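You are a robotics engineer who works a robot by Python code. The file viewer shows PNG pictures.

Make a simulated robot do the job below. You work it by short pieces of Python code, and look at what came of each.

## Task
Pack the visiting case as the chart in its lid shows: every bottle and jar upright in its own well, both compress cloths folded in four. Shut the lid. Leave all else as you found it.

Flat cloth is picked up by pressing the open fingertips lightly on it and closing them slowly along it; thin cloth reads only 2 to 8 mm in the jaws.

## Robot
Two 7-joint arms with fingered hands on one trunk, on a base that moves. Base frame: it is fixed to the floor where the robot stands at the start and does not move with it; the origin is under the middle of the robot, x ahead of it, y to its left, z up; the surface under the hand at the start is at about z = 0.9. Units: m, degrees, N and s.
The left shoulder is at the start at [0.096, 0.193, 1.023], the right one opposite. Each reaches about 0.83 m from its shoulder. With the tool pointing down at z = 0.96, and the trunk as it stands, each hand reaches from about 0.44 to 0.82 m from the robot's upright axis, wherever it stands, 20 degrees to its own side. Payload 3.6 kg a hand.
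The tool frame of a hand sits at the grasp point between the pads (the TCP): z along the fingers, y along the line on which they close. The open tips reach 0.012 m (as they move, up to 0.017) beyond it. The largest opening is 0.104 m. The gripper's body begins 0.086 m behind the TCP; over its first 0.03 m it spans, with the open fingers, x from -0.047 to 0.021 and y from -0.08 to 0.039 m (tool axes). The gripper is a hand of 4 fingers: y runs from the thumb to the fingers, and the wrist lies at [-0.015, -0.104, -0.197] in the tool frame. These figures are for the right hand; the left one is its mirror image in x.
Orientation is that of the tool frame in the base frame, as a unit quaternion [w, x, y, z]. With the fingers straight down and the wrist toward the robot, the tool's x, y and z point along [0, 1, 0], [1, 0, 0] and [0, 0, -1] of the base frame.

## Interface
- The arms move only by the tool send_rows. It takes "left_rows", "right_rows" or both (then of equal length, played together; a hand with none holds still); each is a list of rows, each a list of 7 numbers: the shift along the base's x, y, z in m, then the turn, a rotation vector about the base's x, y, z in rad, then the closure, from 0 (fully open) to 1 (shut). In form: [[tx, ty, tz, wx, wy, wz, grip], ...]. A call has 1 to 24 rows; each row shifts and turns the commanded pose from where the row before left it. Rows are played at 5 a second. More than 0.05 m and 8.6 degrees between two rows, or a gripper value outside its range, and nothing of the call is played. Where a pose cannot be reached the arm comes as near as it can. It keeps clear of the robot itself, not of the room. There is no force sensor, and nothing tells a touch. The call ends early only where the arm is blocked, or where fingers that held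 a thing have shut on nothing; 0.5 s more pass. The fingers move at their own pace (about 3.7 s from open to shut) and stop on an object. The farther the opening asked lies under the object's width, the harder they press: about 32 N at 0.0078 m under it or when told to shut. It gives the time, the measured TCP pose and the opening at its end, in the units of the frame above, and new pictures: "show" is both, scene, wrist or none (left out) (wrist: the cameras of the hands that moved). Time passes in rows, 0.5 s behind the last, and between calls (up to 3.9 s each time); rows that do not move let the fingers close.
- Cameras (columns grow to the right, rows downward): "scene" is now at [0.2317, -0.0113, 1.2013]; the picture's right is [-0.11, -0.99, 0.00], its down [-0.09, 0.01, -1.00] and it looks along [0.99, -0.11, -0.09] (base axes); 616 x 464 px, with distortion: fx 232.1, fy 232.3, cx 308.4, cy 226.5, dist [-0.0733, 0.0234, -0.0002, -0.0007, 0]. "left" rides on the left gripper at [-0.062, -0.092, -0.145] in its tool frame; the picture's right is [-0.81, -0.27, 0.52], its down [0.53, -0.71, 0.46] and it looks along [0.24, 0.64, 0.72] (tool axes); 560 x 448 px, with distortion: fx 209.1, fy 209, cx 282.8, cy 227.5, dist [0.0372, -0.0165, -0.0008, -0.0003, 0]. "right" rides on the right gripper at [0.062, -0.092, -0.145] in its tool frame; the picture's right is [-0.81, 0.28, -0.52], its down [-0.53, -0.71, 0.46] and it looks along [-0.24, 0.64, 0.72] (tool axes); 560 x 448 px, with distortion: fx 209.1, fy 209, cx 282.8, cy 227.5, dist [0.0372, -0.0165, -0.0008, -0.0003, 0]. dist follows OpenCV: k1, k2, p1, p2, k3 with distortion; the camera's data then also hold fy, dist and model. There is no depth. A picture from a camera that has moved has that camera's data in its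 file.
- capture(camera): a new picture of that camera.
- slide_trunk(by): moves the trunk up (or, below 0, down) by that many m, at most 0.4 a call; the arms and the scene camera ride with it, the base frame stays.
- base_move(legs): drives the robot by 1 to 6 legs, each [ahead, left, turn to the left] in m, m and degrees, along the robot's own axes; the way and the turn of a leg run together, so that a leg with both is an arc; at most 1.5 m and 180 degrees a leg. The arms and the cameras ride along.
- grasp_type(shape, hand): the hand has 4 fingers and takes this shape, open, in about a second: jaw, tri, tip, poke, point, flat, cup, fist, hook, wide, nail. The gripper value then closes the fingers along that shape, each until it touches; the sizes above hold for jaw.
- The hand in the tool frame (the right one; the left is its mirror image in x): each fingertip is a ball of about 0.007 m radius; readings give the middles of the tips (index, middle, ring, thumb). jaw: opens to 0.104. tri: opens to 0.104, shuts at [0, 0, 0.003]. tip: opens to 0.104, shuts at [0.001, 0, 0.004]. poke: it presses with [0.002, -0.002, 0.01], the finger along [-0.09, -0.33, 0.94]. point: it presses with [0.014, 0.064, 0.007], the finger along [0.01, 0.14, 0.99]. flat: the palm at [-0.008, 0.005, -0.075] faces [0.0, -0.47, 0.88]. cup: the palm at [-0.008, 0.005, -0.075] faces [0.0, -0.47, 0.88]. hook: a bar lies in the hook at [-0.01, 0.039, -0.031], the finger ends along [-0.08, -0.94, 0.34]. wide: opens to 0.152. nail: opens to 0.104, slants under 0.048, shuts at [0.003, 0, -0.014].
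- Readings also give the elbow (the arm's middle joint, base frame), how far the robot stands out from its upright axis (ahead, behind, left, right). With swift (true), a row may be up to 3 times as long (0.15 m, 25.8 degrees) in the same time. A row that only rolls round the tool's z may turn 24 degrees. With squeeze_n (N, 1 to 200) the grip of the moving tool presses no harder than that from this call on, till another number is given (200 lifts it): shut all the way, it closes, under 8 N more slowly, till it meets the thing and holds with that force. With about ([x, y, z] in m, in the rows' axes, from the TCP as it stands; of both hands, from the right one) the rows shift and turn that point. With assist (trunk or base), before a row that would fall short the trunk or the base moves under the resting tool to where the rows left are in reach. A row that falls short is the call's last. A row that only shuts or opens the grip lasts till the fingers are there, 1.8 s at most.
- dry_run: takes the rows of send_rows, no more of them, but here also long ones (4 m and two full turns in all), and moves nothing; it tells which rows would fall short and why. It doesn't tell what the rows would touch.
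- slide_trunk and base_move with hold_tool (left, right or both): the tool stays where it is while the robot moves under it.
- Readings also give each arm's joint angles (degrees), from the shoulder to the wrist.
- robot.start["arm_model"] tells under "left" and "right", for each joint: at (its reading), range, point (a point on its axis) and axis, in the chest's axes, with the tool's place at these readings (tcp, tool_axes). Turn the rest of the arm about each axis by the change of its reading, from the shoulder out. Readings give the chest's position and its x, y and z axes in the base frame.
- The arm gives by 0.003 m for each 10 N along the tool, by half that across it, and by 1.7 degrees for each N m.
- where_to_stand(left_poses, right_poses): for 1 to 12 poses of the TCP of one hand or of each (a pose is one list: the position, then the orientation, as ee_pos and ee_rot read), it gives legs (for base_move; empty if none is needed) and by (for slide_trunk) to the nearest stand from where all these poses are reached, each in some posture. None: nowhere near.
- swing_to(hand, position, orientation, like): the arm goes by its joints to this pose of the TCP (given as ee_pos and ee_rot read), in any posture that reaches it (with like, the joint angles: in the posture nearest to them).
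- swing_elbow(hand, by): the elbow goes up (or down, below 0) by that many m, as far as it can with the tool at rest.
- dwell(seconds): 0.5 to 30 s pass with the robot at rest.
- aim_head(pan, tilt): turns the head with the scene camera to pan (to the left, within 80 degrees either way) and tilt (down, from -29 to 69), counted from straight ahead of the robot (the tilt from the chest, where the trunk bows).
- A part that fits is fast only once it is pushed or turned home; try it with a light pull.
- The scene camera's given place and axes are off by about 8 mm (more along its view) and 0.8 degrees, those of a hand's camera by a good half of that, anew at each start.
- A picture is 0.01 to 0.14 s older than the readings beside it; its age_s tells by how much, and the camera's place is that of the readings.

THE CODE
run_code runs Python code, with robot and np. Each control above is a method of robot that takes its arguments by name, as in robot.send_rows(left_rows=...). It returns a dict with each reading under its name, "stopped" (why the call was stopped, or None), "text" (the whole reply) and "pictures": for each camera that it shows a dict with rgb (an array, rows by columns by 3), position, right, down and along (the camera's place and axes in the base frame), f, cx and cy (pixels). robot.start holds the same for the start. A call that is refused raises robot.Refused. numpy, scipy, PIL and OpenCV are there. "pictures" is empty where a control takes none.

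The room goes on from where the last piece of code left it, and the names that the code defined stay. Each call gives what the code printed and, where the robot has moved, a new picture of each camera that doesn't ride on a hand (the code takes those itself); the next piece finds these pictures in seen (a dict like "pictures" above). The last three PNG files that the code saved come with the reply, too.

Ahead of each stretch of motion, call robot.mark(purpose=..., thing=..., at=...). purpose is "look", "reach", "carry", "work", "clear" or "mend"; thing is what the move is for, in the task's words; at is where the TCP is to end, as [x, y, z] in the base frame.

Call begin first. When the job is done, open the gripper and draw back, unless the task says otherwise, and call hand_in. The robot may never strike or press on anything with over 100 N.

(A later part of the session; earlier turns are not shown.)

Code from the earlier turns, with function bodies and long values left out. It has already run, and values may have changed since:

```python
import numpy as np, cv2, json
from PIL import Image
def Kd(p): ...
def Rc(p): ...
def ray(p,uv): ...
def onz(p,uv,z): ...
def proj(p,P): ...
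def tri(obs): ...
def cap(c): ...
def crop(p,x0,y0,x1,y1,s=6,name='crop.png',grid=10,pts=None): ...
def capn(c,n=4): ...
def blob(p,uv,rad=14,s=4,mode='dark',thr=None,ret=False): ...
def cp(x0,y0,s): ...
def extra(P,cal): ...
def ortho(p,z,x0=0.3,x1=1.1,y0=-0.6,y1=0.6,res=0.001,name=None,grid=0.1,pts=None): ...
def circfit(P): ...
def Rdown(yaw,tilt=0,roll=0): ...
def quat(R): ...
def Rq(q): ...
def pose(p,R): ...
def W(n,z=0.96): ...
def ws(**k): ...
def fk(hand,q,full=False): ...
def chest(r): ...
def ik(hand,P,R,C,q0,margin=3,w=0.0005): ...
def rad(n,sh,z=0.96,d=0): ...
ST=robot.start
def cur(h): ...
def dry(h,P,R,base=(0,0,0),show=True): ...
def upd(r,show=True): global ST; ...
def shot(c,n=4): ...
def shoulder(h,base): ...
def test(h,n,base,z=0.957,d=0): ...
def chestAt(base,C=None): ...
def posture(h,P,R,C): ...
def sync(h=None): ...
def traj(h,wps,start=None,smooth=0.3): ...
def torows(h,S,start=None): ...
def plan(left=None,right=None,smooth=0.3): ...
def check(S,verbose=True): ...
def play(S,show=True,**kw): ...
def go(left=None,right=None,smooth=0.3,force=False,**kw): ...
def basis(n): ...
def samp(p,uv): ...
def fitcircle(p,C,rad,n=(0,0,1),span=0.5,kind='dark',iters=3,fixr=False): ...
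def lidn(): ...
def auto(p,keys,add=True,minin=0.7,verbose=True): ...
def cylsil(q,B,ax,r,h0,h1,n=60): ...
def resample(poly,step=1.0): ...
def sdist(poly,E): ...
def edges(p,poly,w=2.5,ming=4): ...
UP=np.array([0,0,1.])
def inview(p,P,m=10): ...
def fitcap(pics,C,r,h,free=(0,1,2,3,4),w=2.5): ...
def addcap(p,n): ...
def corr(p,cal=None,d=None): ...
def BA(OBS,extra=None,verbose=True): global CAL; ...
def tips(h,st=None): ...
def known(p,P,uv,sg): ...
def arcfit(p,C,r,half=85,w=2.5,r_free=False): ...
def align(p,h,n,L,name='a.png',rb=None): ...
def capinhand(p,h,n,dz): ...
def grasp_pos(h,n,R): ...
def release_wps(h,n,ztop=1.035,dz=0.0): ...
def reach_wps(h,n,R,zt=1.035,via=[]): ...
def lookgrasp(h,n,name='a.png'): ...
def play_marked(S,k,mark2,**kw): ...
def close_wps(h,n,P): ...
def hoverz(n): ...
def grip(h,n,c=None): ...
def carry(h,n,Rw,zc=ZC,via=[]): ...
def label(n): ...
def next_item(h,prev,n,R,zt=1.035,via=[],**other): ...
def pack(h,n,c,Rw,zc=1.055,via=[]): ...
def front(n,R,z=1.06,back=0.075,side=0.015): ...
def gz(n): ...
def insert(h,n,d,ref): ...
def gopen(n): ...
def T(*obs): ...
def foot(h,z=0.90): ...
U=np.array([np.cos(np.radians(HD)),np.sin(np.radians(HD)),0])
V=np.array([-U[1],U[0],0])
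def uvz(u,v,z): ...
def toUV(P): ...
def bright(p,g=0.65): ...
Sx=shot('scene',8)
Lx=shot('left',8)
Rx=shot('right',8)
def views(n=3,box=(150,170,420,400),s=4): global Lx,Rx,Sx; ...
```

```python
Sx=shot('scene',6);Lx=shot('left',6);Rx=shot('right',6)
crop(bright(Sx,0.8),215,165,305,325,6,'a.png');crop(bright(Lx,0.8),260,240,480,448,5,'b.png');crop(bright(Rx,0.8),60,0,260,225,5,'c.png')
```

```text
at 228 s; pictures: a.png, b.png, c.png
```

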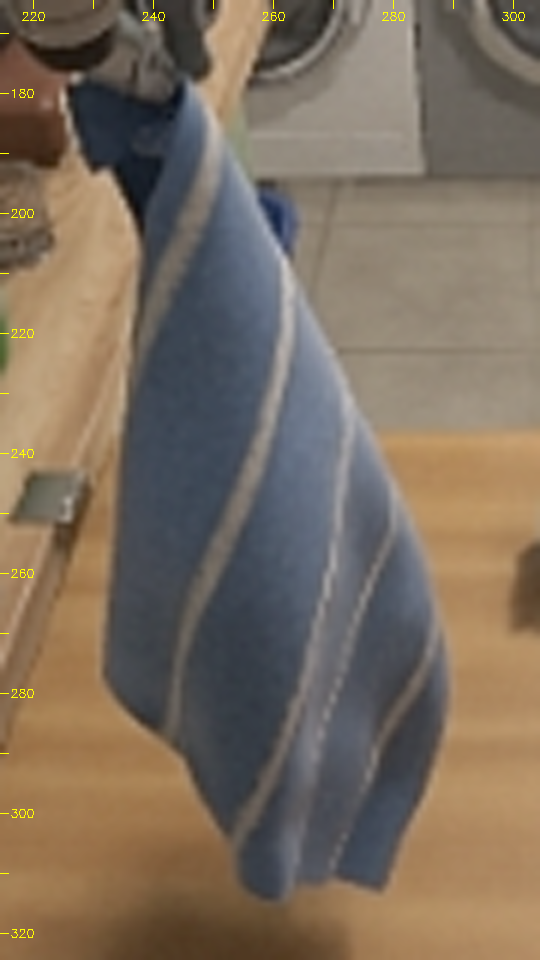

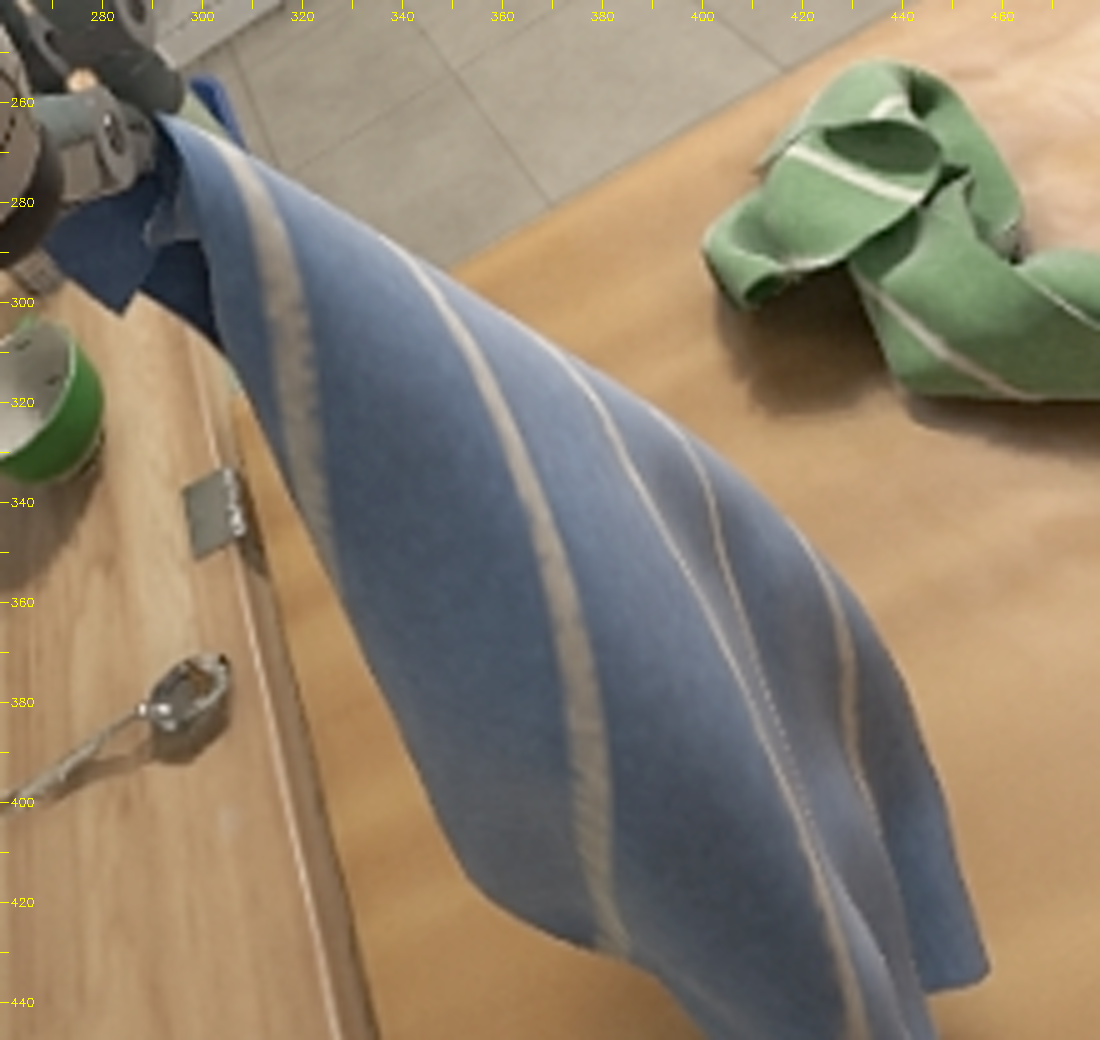

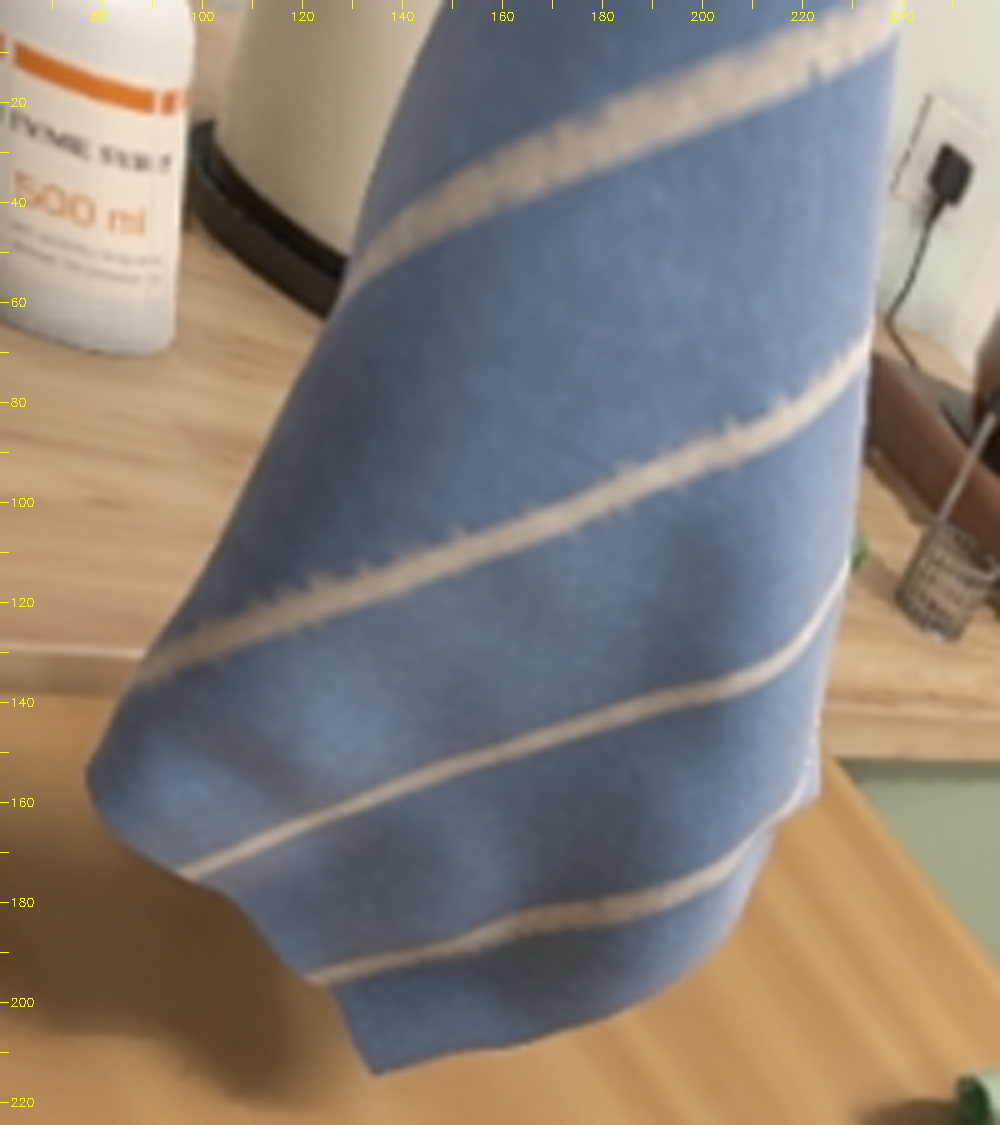

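```python
sa=cp(215,165,6);sb=cp(260,240,5);sc=cp(60,0,5)
Bp=T((Sx,sa(386,890)),(Lx,sb(990,972)),(Rx,sc(374,1074)))
s5=T((Sx,sa(332,877)),(Lx,sb(924,993)),(Rx,sc(306,978)))
s4=T((Sx,sa(294,880)),(Rx,sc(178,876)))
s2=T((Sx,sa(174,745)),(Lx,sb(622,958)))
print('B',toUV(Bp),'|B-s5|',np.linalg.norm(Bp-s5),'|s5-s4|',np.linalg.norm(s5-s4),'A-B',np.linalg.norm(Bp-cur('left')[0]))
robot.mark(purpose='work',thing='blue compress cloth: turn a corner to the right hand',at=uvz(0.71,0.16,1.275).tolist())
go(left=[(uvz(0.71,0.16,1.275),Rdown(-75,25),1,0.1,2.2)])
views(box=(190,150,420,360),s=5)
```

```text
[0.6483 0.2666 0.9273] [[-0.5, 0.0], [0.8, -0.5], [-0.0, 0.1]]
[0.6364 0.282  0.9525] [[-0.2, -0.2], [1.7, 3.3], [2.6, -0.0]]
[0.6078 0.2822 0.9911] [[0.2, 1.1], [1.8, -1.3]]
[0.6352 0.3329 1.0244] [[-0.5, 0.0], [0.8, -0.5]]
B [0.68471143 0.15001614 0.92726843] |B-s5| 0.03189683191874391 |s5-s4| 0.04798426446338708 A-B 0.346977776750464
t=231.3 left at [0.6725 0.281  1.275 ] err [1.1 0.1 0. ] rot [-0.4  0.   0.2] open 0.0 q [101.3, 50.8, -69.8, 94.1, 132.9, -62.3, -44.1] elb [0.399, 0.583, 1.308]
at 232 s; pictures: scene, a.png, b.png, c.png
```

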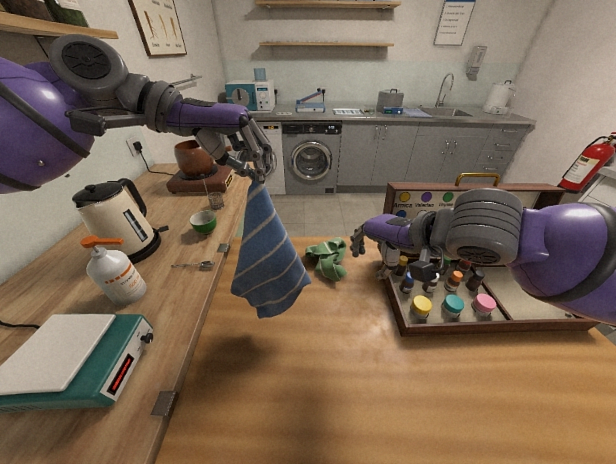

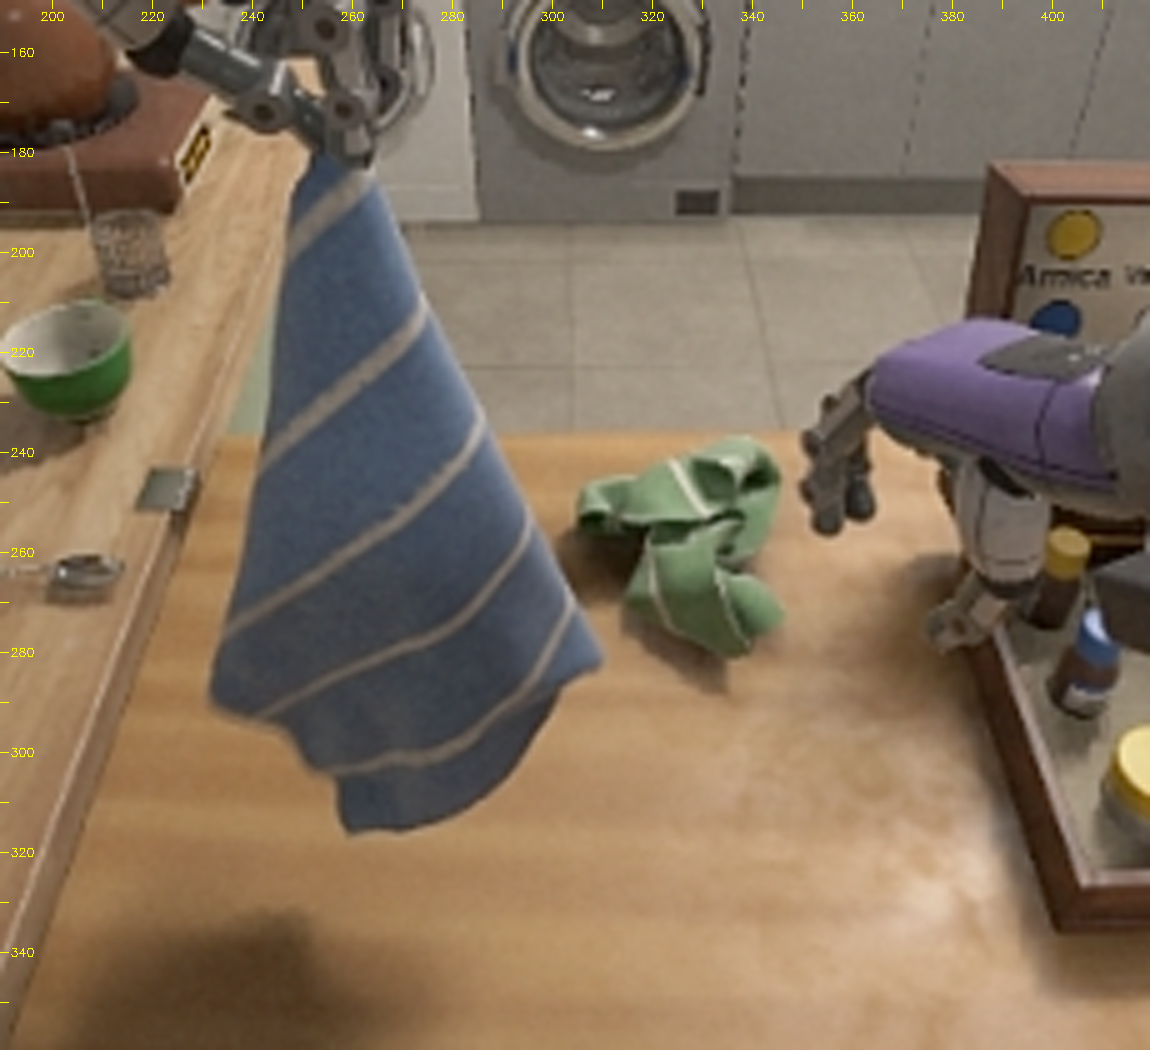

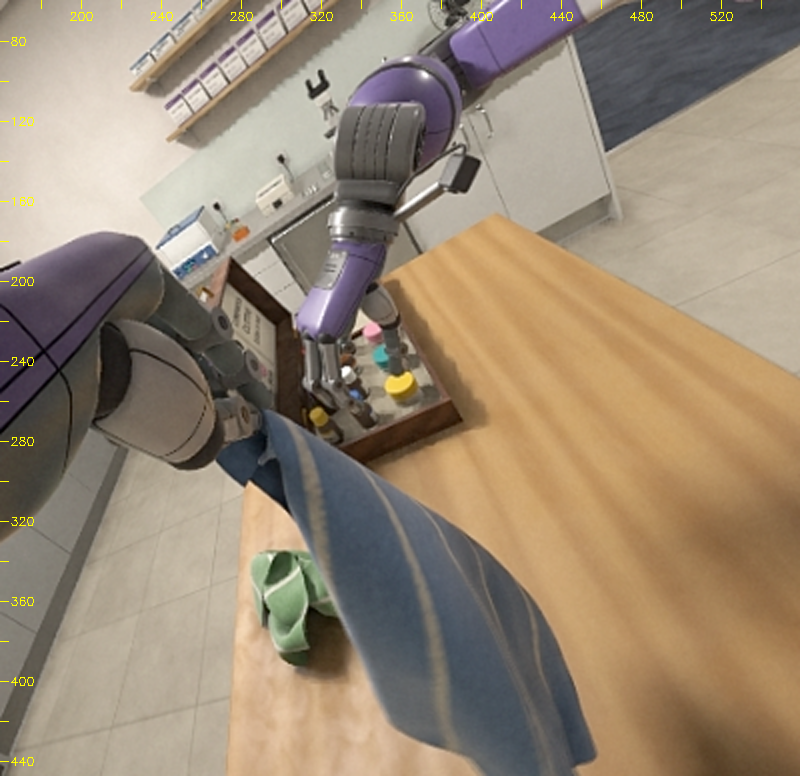

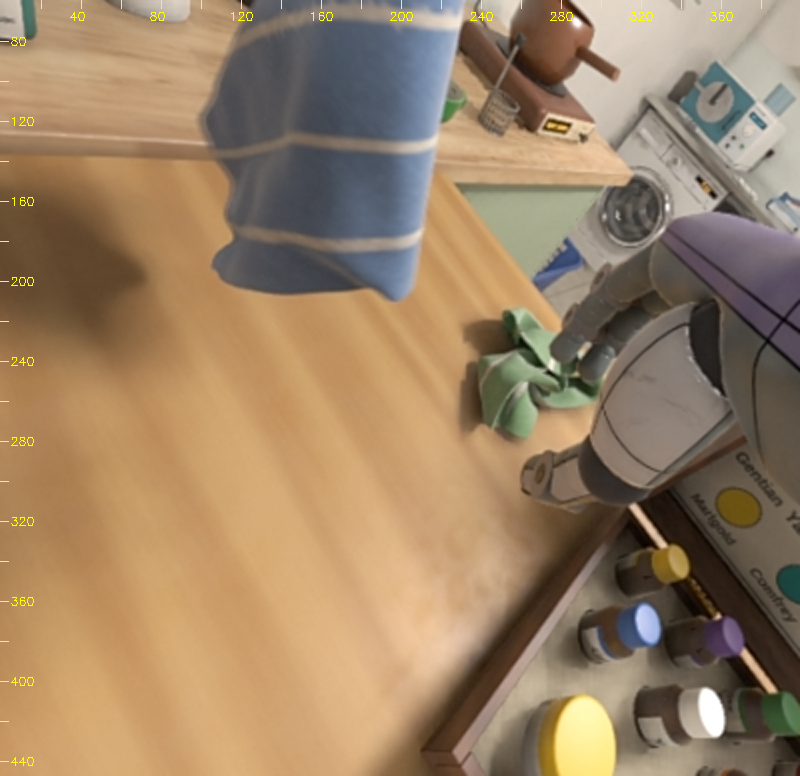

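```python
Bp=T((Sx,(259.5,315.5)),(Rx,(105.5,192)),(Lx,(457,435)));print(toUV(Bp)-toUV(cur('left')[0]))
robot.mark(purpose='work',thing='blue compress cloth: lay it out flat',at=uvz(0.515,0.255,0.94).tolist())
d_=np.array([-0.707,0.707]);s0=np.array([0.80,-0.03])
def LP(s,z): return uvz(*(s0+d_*s),z)
yl=-84
go(right=[(uvz(0.62,-0.24,1.12),Rdown(55,10),0.68,0.2)],left=[(None,None,1,0.1,0.4),(LP(0,1.265),Rdown(yl,20),1,0.12),(None,None,1,0.1,0.3),(LP(0.03,1.238),Rdown(yl,20),1,0.08),(LP(0.10,1.215),Rdown(yl,18),1,0.1),(LP(0.22,1.11),Rdown(yl,10),1,0.12),(LP(0.33,1.0),Rdown(yl,5),1,0.12),(LP(0.385,0.95),Rdown(yl,3),1,0.1)])
views(box=(130,220,420,464),s=4)
```

```text
[0.6253 0.3037 0.9371] [[0.5, 1.2], [1.9, -1.6], [0.4, 0.4]]
[-0.04254081  0.03059715 -0.33792672]
t=240.7 left at [0.4788 0.3295 0.9496] err [ 1.1 -0.7 -0.4] rot [-0.1  0.2  0.3] open 0.0 q [79.1, 72.4, -98.3, 126.0, 100.6, -41.8, -55.5] elb [0.283, 0.628, 1.247]
t=240.7 right at [ 0.6512 -0.1291  1.1209] err [-1.1 -0.4  0.9] rot [-0.  -0.1  0.1] open 0.0323 q [77.5, 100.6, -69.3, 119.6, 118.8, -44.5, -37.6] elb [0.321, -0.367, 1.318]
at 241 s; pictures: scene, a.png, b.png, c.png
```

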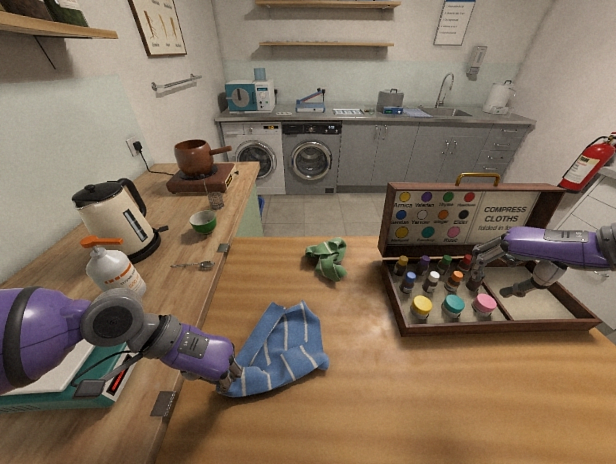

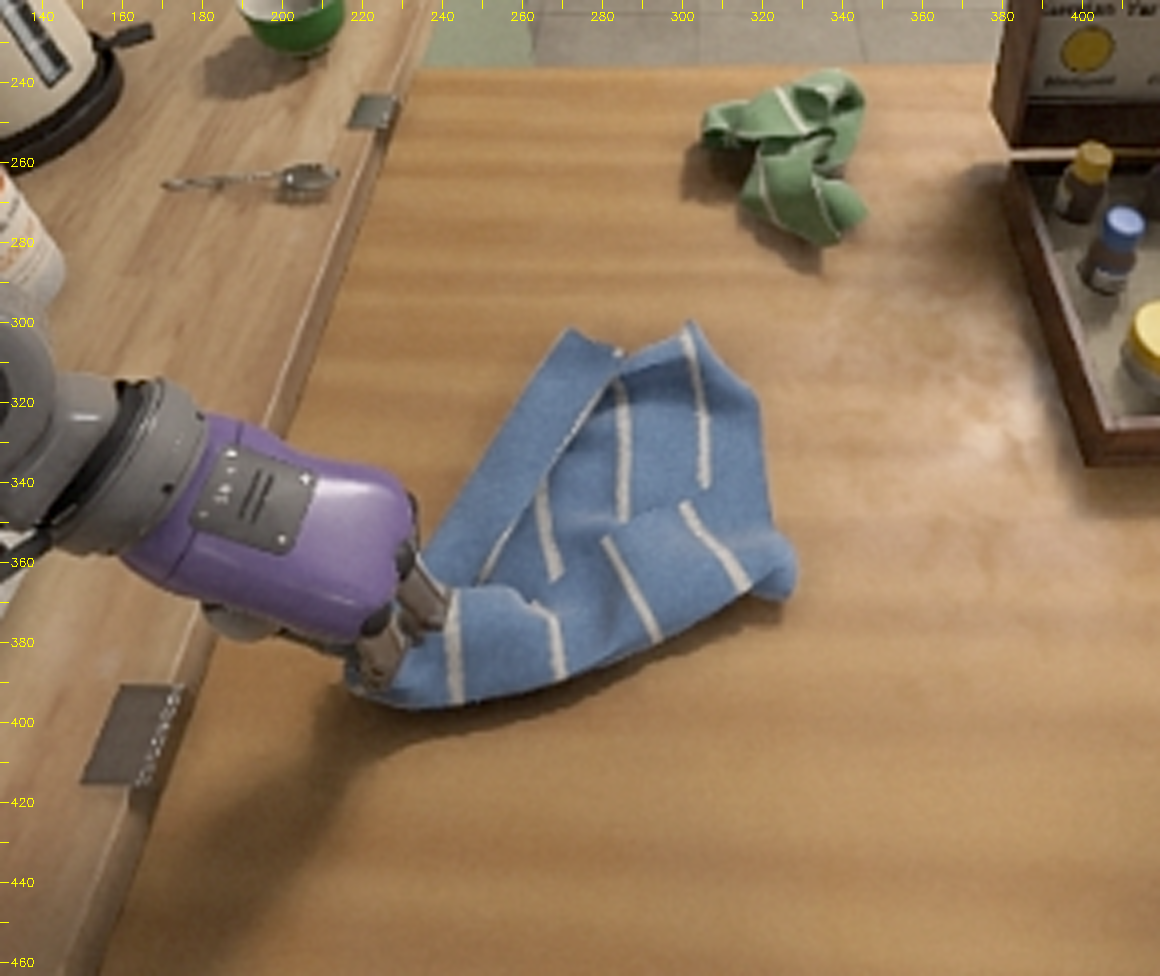

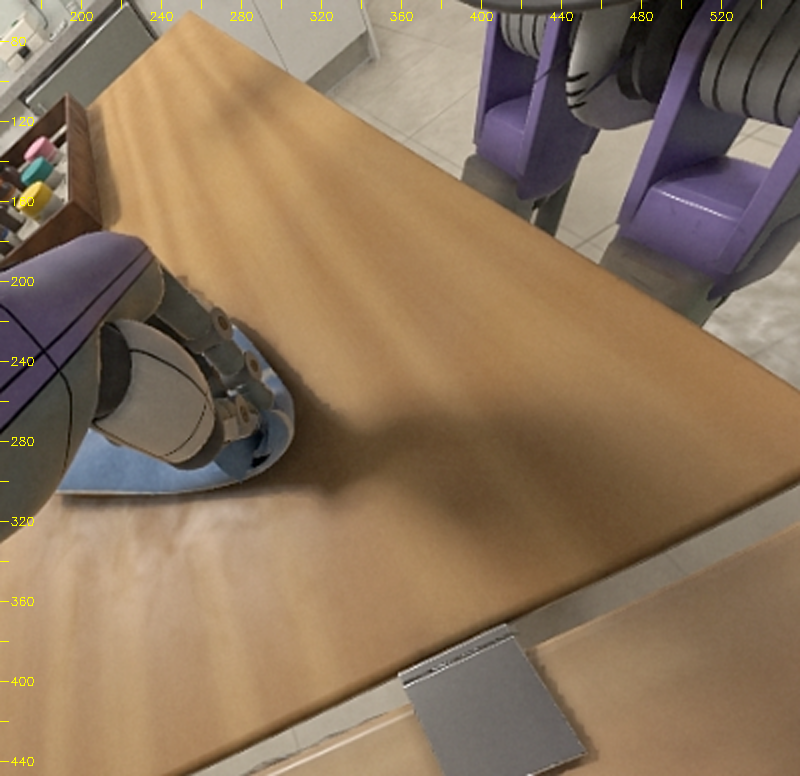

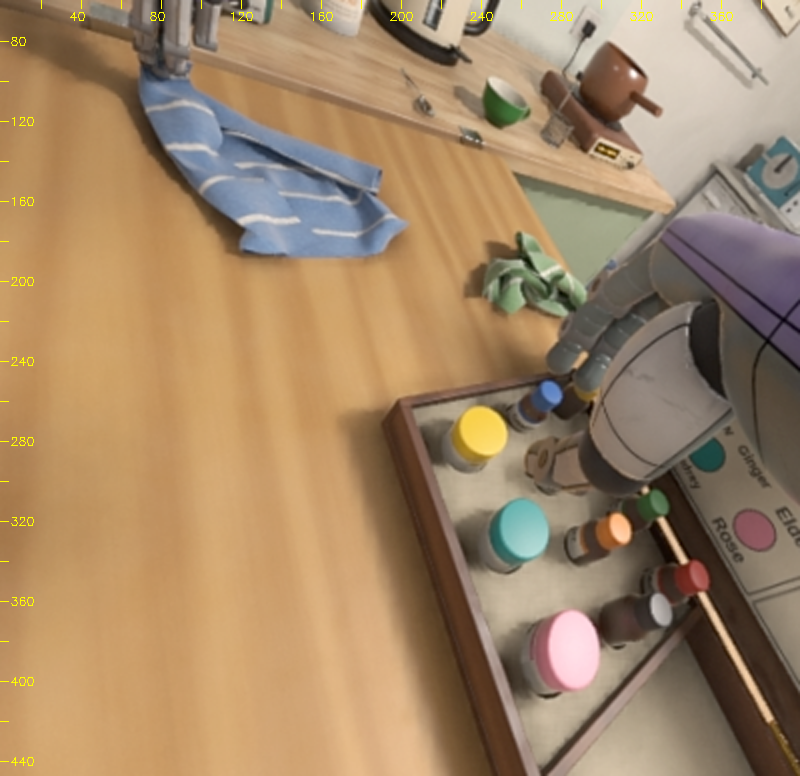

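```python
def orthoUV(p,z=0.902,u0=0.45,u1=0.85,v0=-0.05,v1=0.35,res=0.0004,name=None,grid=0.05,pts=None,g=0.85):
    us=np.arange(u1,u0,-res); vs=np.arange(v1,v0,-res)
    A,B=np.meshgrid(us,vs,indexing='ij'); P=A.reshape(-1,1)*U+B.reshape(-1,1)*V+UP*z
    q=corr(p); uv=proj(q,P).astype(np.float32)
    cc=(P-q['position'])@Rc(q); bad=(cc[:,2]<=0.01)|((cc[:,0]**2+cc[:,1]**2)>3.5*cc[:,2]**2); uv[bad]=-10
    im=cv2.remap(bright(p,g)['rgb'],uv[:,0].reshape(A.shape),uv[:,1].reshape(A.shape),cv2.INTER_CUBIC)
    for x in np.arange(np.ceil(u0/grid-1e-6)*grid,u1,grid):
        r_=int(round((u1-x)/res)); cv2.putText(im,f'{x:.2f}',(2,r_-2),0,0.45,(255,255,0),1)
        for y in np.arange(np.ceil(v0/grid-1e-6)*grid,v1,grid): cv2.drawMarker(im,(int(round((v1-y)/res)),r_),(255,255,0),cv2.MARKER_CROSS,7,1)
    for y in np.arange(np.ceil(v0/grid-1e-6)*grid,v1,grid): cv2.putText(im,f'{y:.2f}',(int(round((v1-y)/res))-16,12),0,0.45,(255,255,0),1)
    if pts is not None:
        for q_ in toUV(np.atleast_2d(pts)): cv2.circle(im,(int(round((v1-q_[1])/res)),int(round((u1-q_[0])/res))),3,(255,0,255),-1)
    if name: Image.fromarray(im).save(name)
    return im
Sx=shot('scene',8);Rx=shot('right',8)
orthoUV(Sx,0.905,name='a.png');orthoUV(Rx,0.905,name='b.png')
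crop(bright(Rx,0.8),60,85,215,200,7,'c.png')
```

```text
at 241 s; pictures: a.png, b.png, c.png
```

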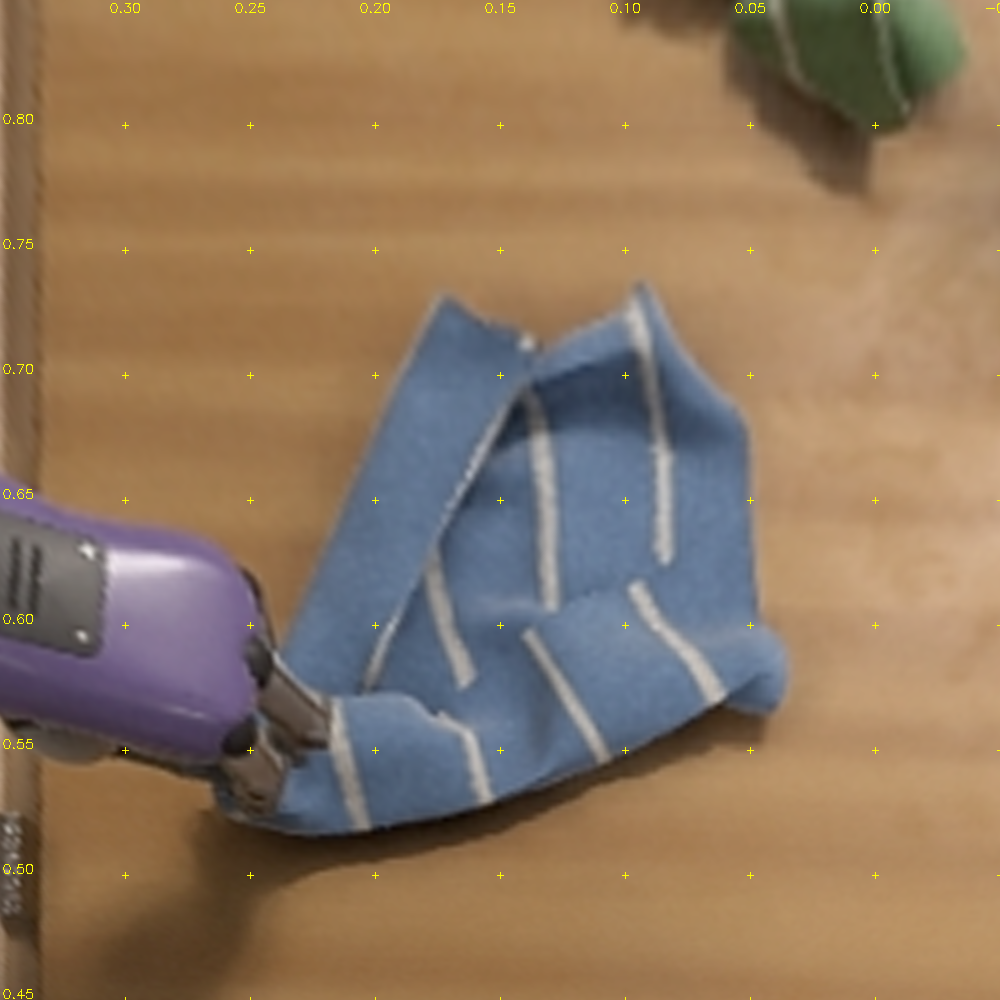

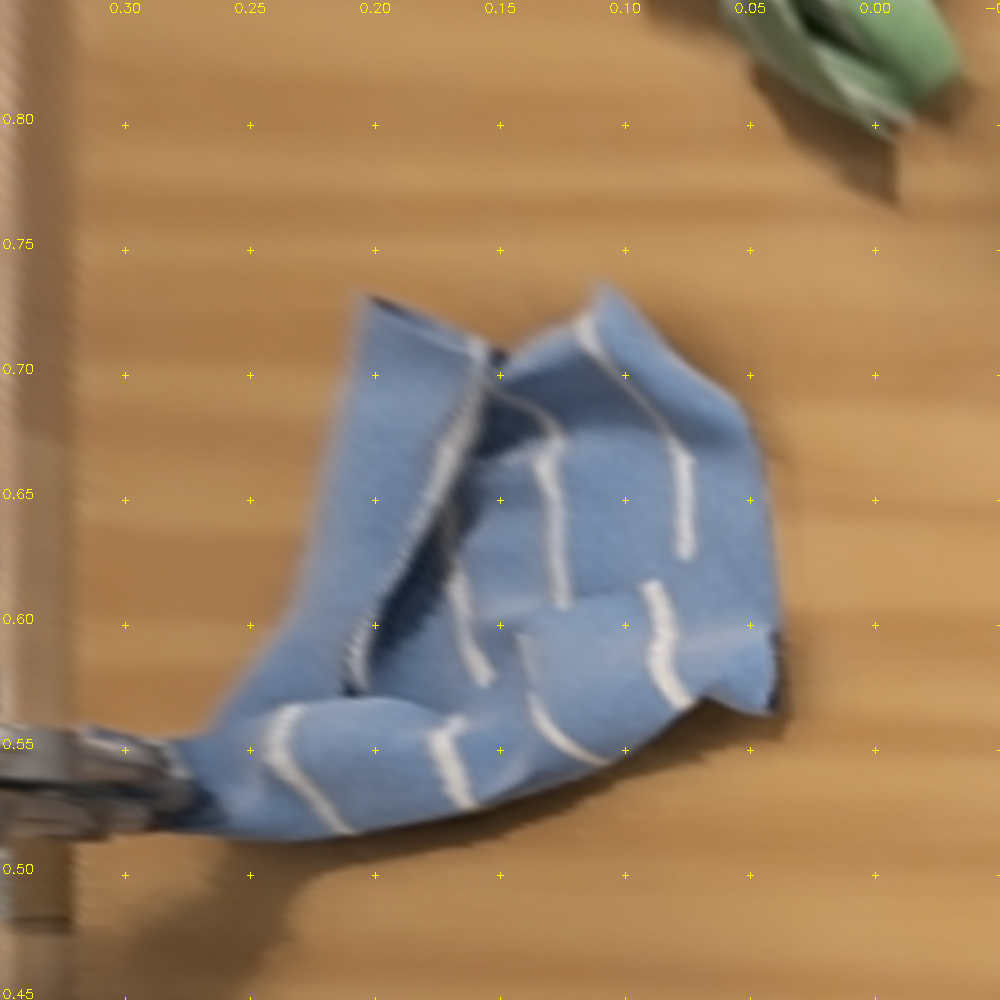

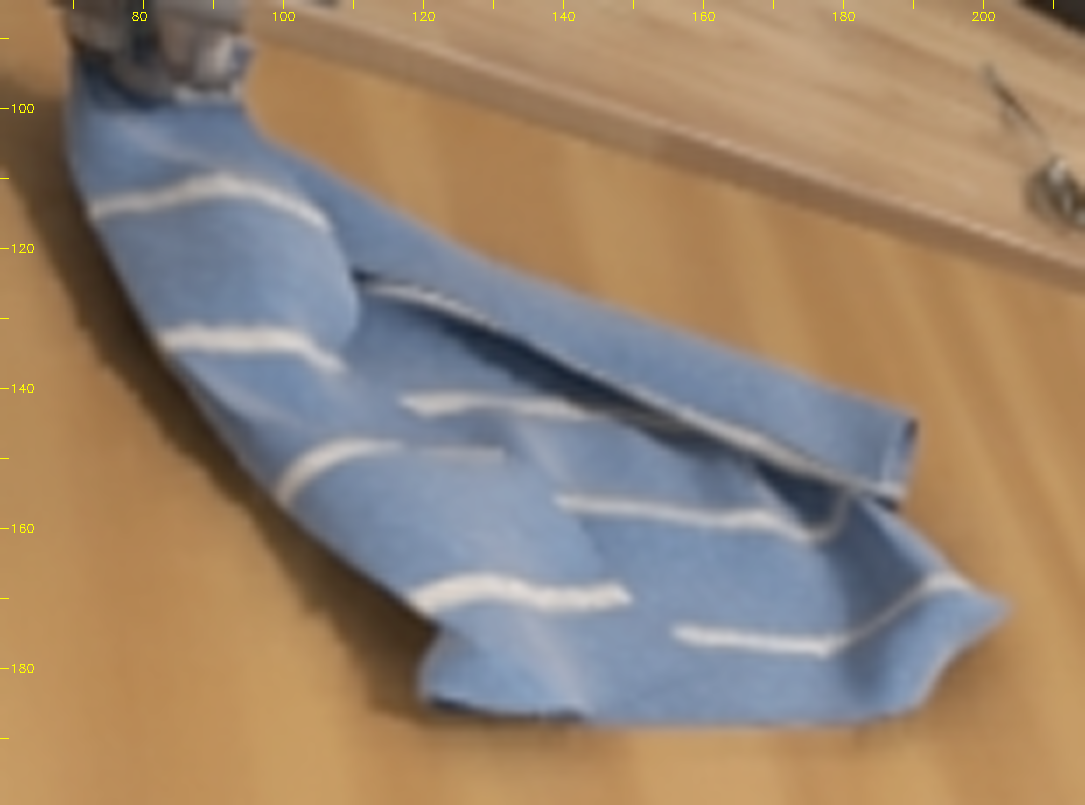

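```python
RC=Rdown(45,2.5);pC=uvz(0.597,0.066,0.955)
robot.mark(purpose='reach',thing='blue compress cloth, neighbouring corner',at=[pC[0],pC[1],0.912])
go(right=[(uvz(0.60,-0.05,1.05),Rdown(48,5),0.71,0.18),(pC+UP*0.025,RC,0.71,0.14),(pC,RC,0.71,0.07)])
Rx=shot('right',6)
orthoUV(Rx,0.908,u0=0.52,u1=0.70,v0=0.0,v1=0.18,res=0.0002,grid=0.02,name='a.png',pts=foot('right'))
crop(bright(Rx,0.8),120,130,360,370,4,'b.png',pts=proj(corr(Rx),foot('right',0.908)))
```

```text
t=243.9 right at [0.5756 0.169  0.9552] err [-0.9  0.3  0.2] rot [ 0.1 -0.1  0.1] open 0.0304 q [62.1, 43.1, -82.6, 132.8, 23.6, -70.2, 56.0] elb [0.5149, -0.211, 1.143]
at 244 s; pictures: scene, a.png, b.png
```

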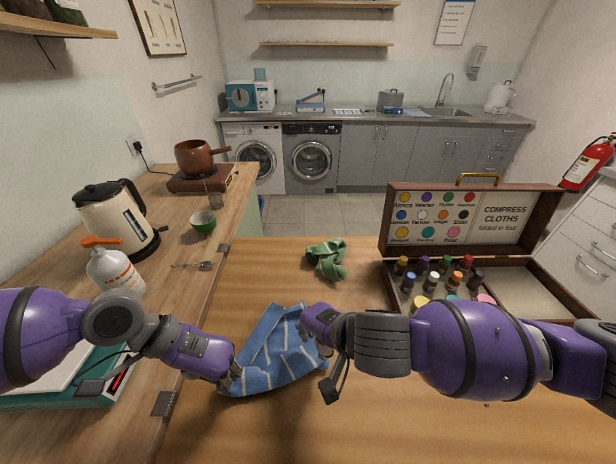

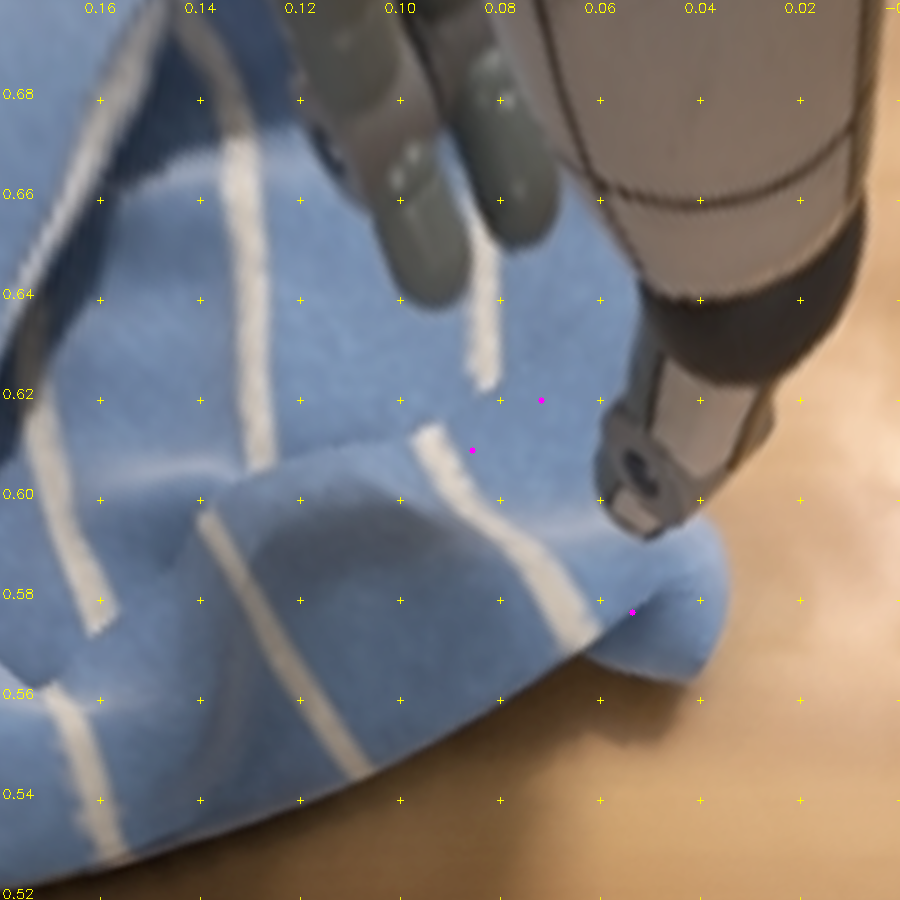

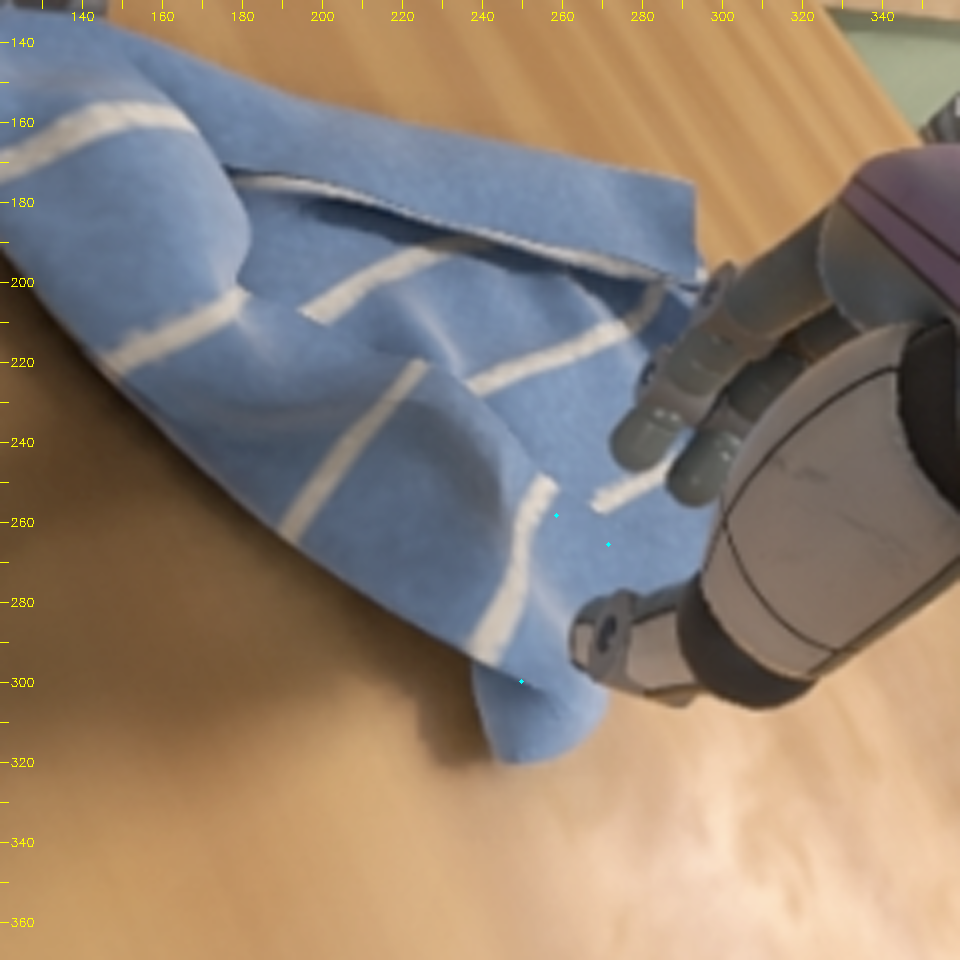

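```python
def pinch(h,P,R,g0,tclose=1.6):
    return [(P+UP*0.014,R,g0,0.06),(P,R,g0,0.025),(None,None,g0,0.1,0.25),(None,None,1.0,0.1,tclose),(None,None,1.0,0.1,0.3)]
pC[2]=0.9115
go(right=pinch('right',pC,RC,0.71,1.8),smooth=0.15)
print(ST['right_fingertips'])
Rx=shot('right',4);crop(bright(Rx,0.8),160,170,360,370,5,'b.png')
```

```text
STOPPED stopped in row 18 (right hand): the held thing left the tool; the commanded pose is now the measured one
t=250.1 right at [0.5759 0.1684 0.9133] err [0. 0. 0.] rot [0. 0. 0.] open 0.0 q [57.4, 42.3, -84.5, 127.7, 17.7, -65.5, 55.6] elb [0.502, -0.21, 1.125]
Traceback (most recent call last):
  File "code64", line 5, in <module>
    go(right=pinch('right',pC,RC,0.71,1.8),smooth=0.15)
    ~~^^^^^^^^^^^^^^^^^^^^^^^^^^^^^^^^^^^^^^^^^^^^^^^^^
  File "code14", line 52, in go
    if r['stopped']: raise RuntimeError('stopped: '+str(r['stopped']))
                     ^^^^^^^^^^^^^^^^^^^^^^^^^^^^^^^^^^^^^^^^^^^^^^^^^
RuntimeError: stopped: stopped in row 18 (right hand): the held thing left the tool; the commanded pose is now the measured one
at 250 s; pictures: scene
```

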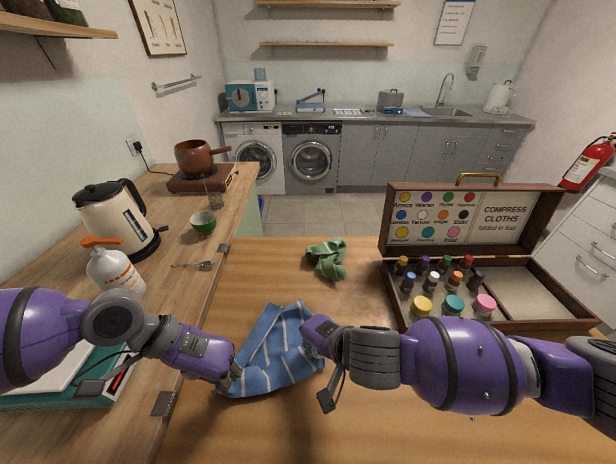

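```python
print(ST['right_fingertips'],ST['left_fingertips'])
Rx=shot('right',4);crop(bright(Rx,0.8),160,170,360,370,5,'b.png')
Sx=shot('scene',4);crop(bright(Sx,0.8),200,285,360,415,6,'a.png')
```

```text
[[0.0114, 0.0058, 0.006], [-0.0098, -0.0059, 0.0018], [-0.0246, -0.0067, -0.0565], [0.0024, 0.0047, 0.0022]] [[-0.0079, 0.0056, 0.0029], [0.0098, 0.0063, 0.0028], [0.0258, -0.0038, -0.066], [0.0006, -0.0004, -0.0001]]
at 253 s; pictures: b.png, a.png
```

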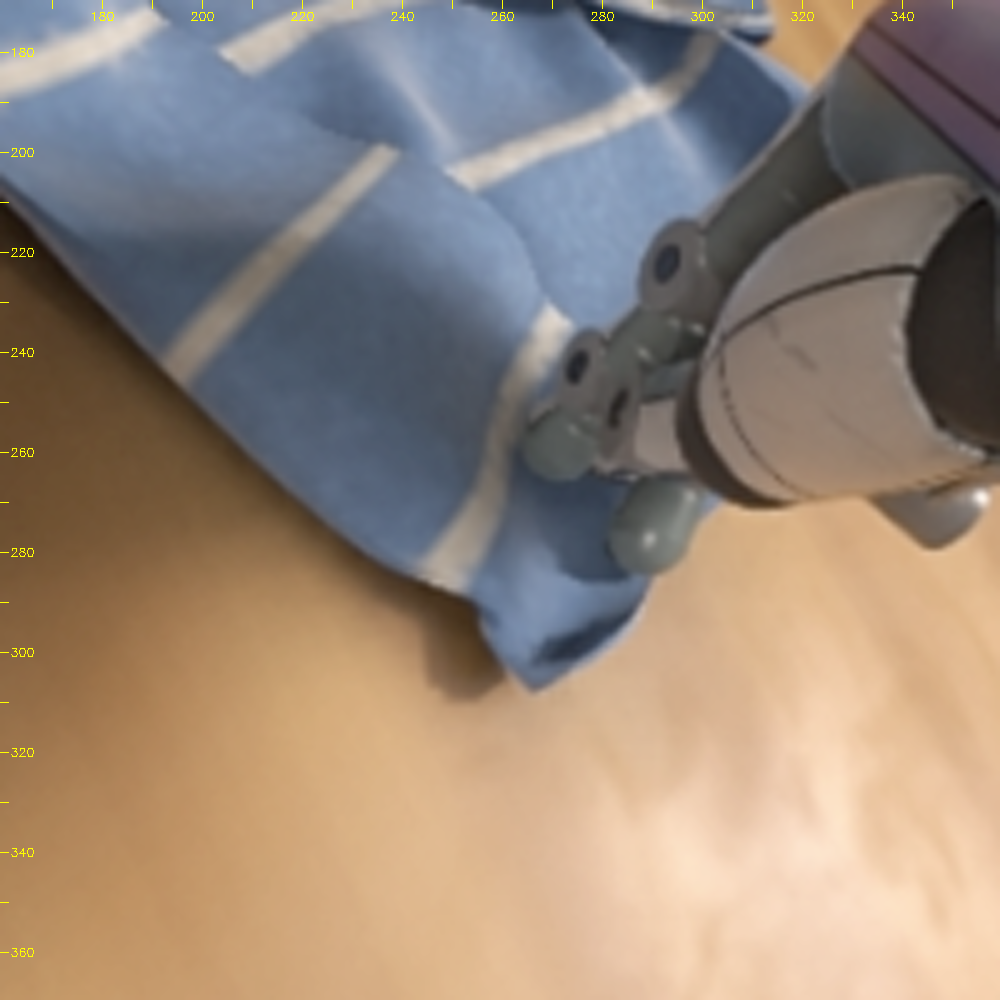

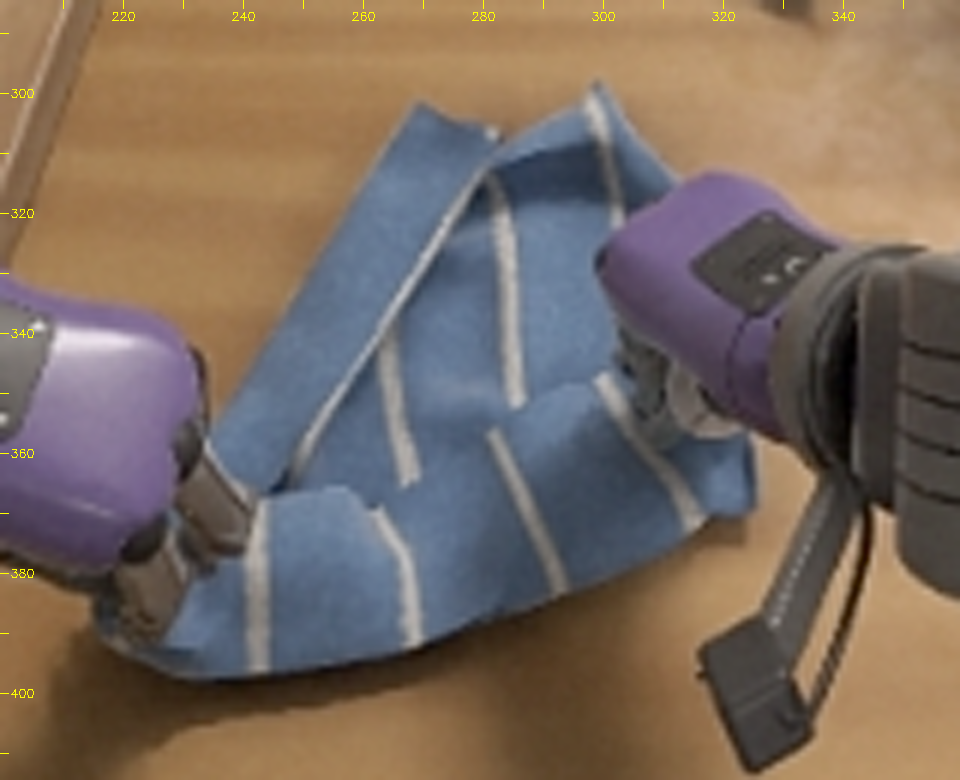

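```python
Sx=shot('scene',8);Rx=shot('right',8)
crop(bright(Rx,0.8),200,110,340,220,8,'b.png')
crop(bright(Sx,0.8),235,290,315,380,11,'a.png')
```

```text
at 257 s; pictures: b.png, a.png
```

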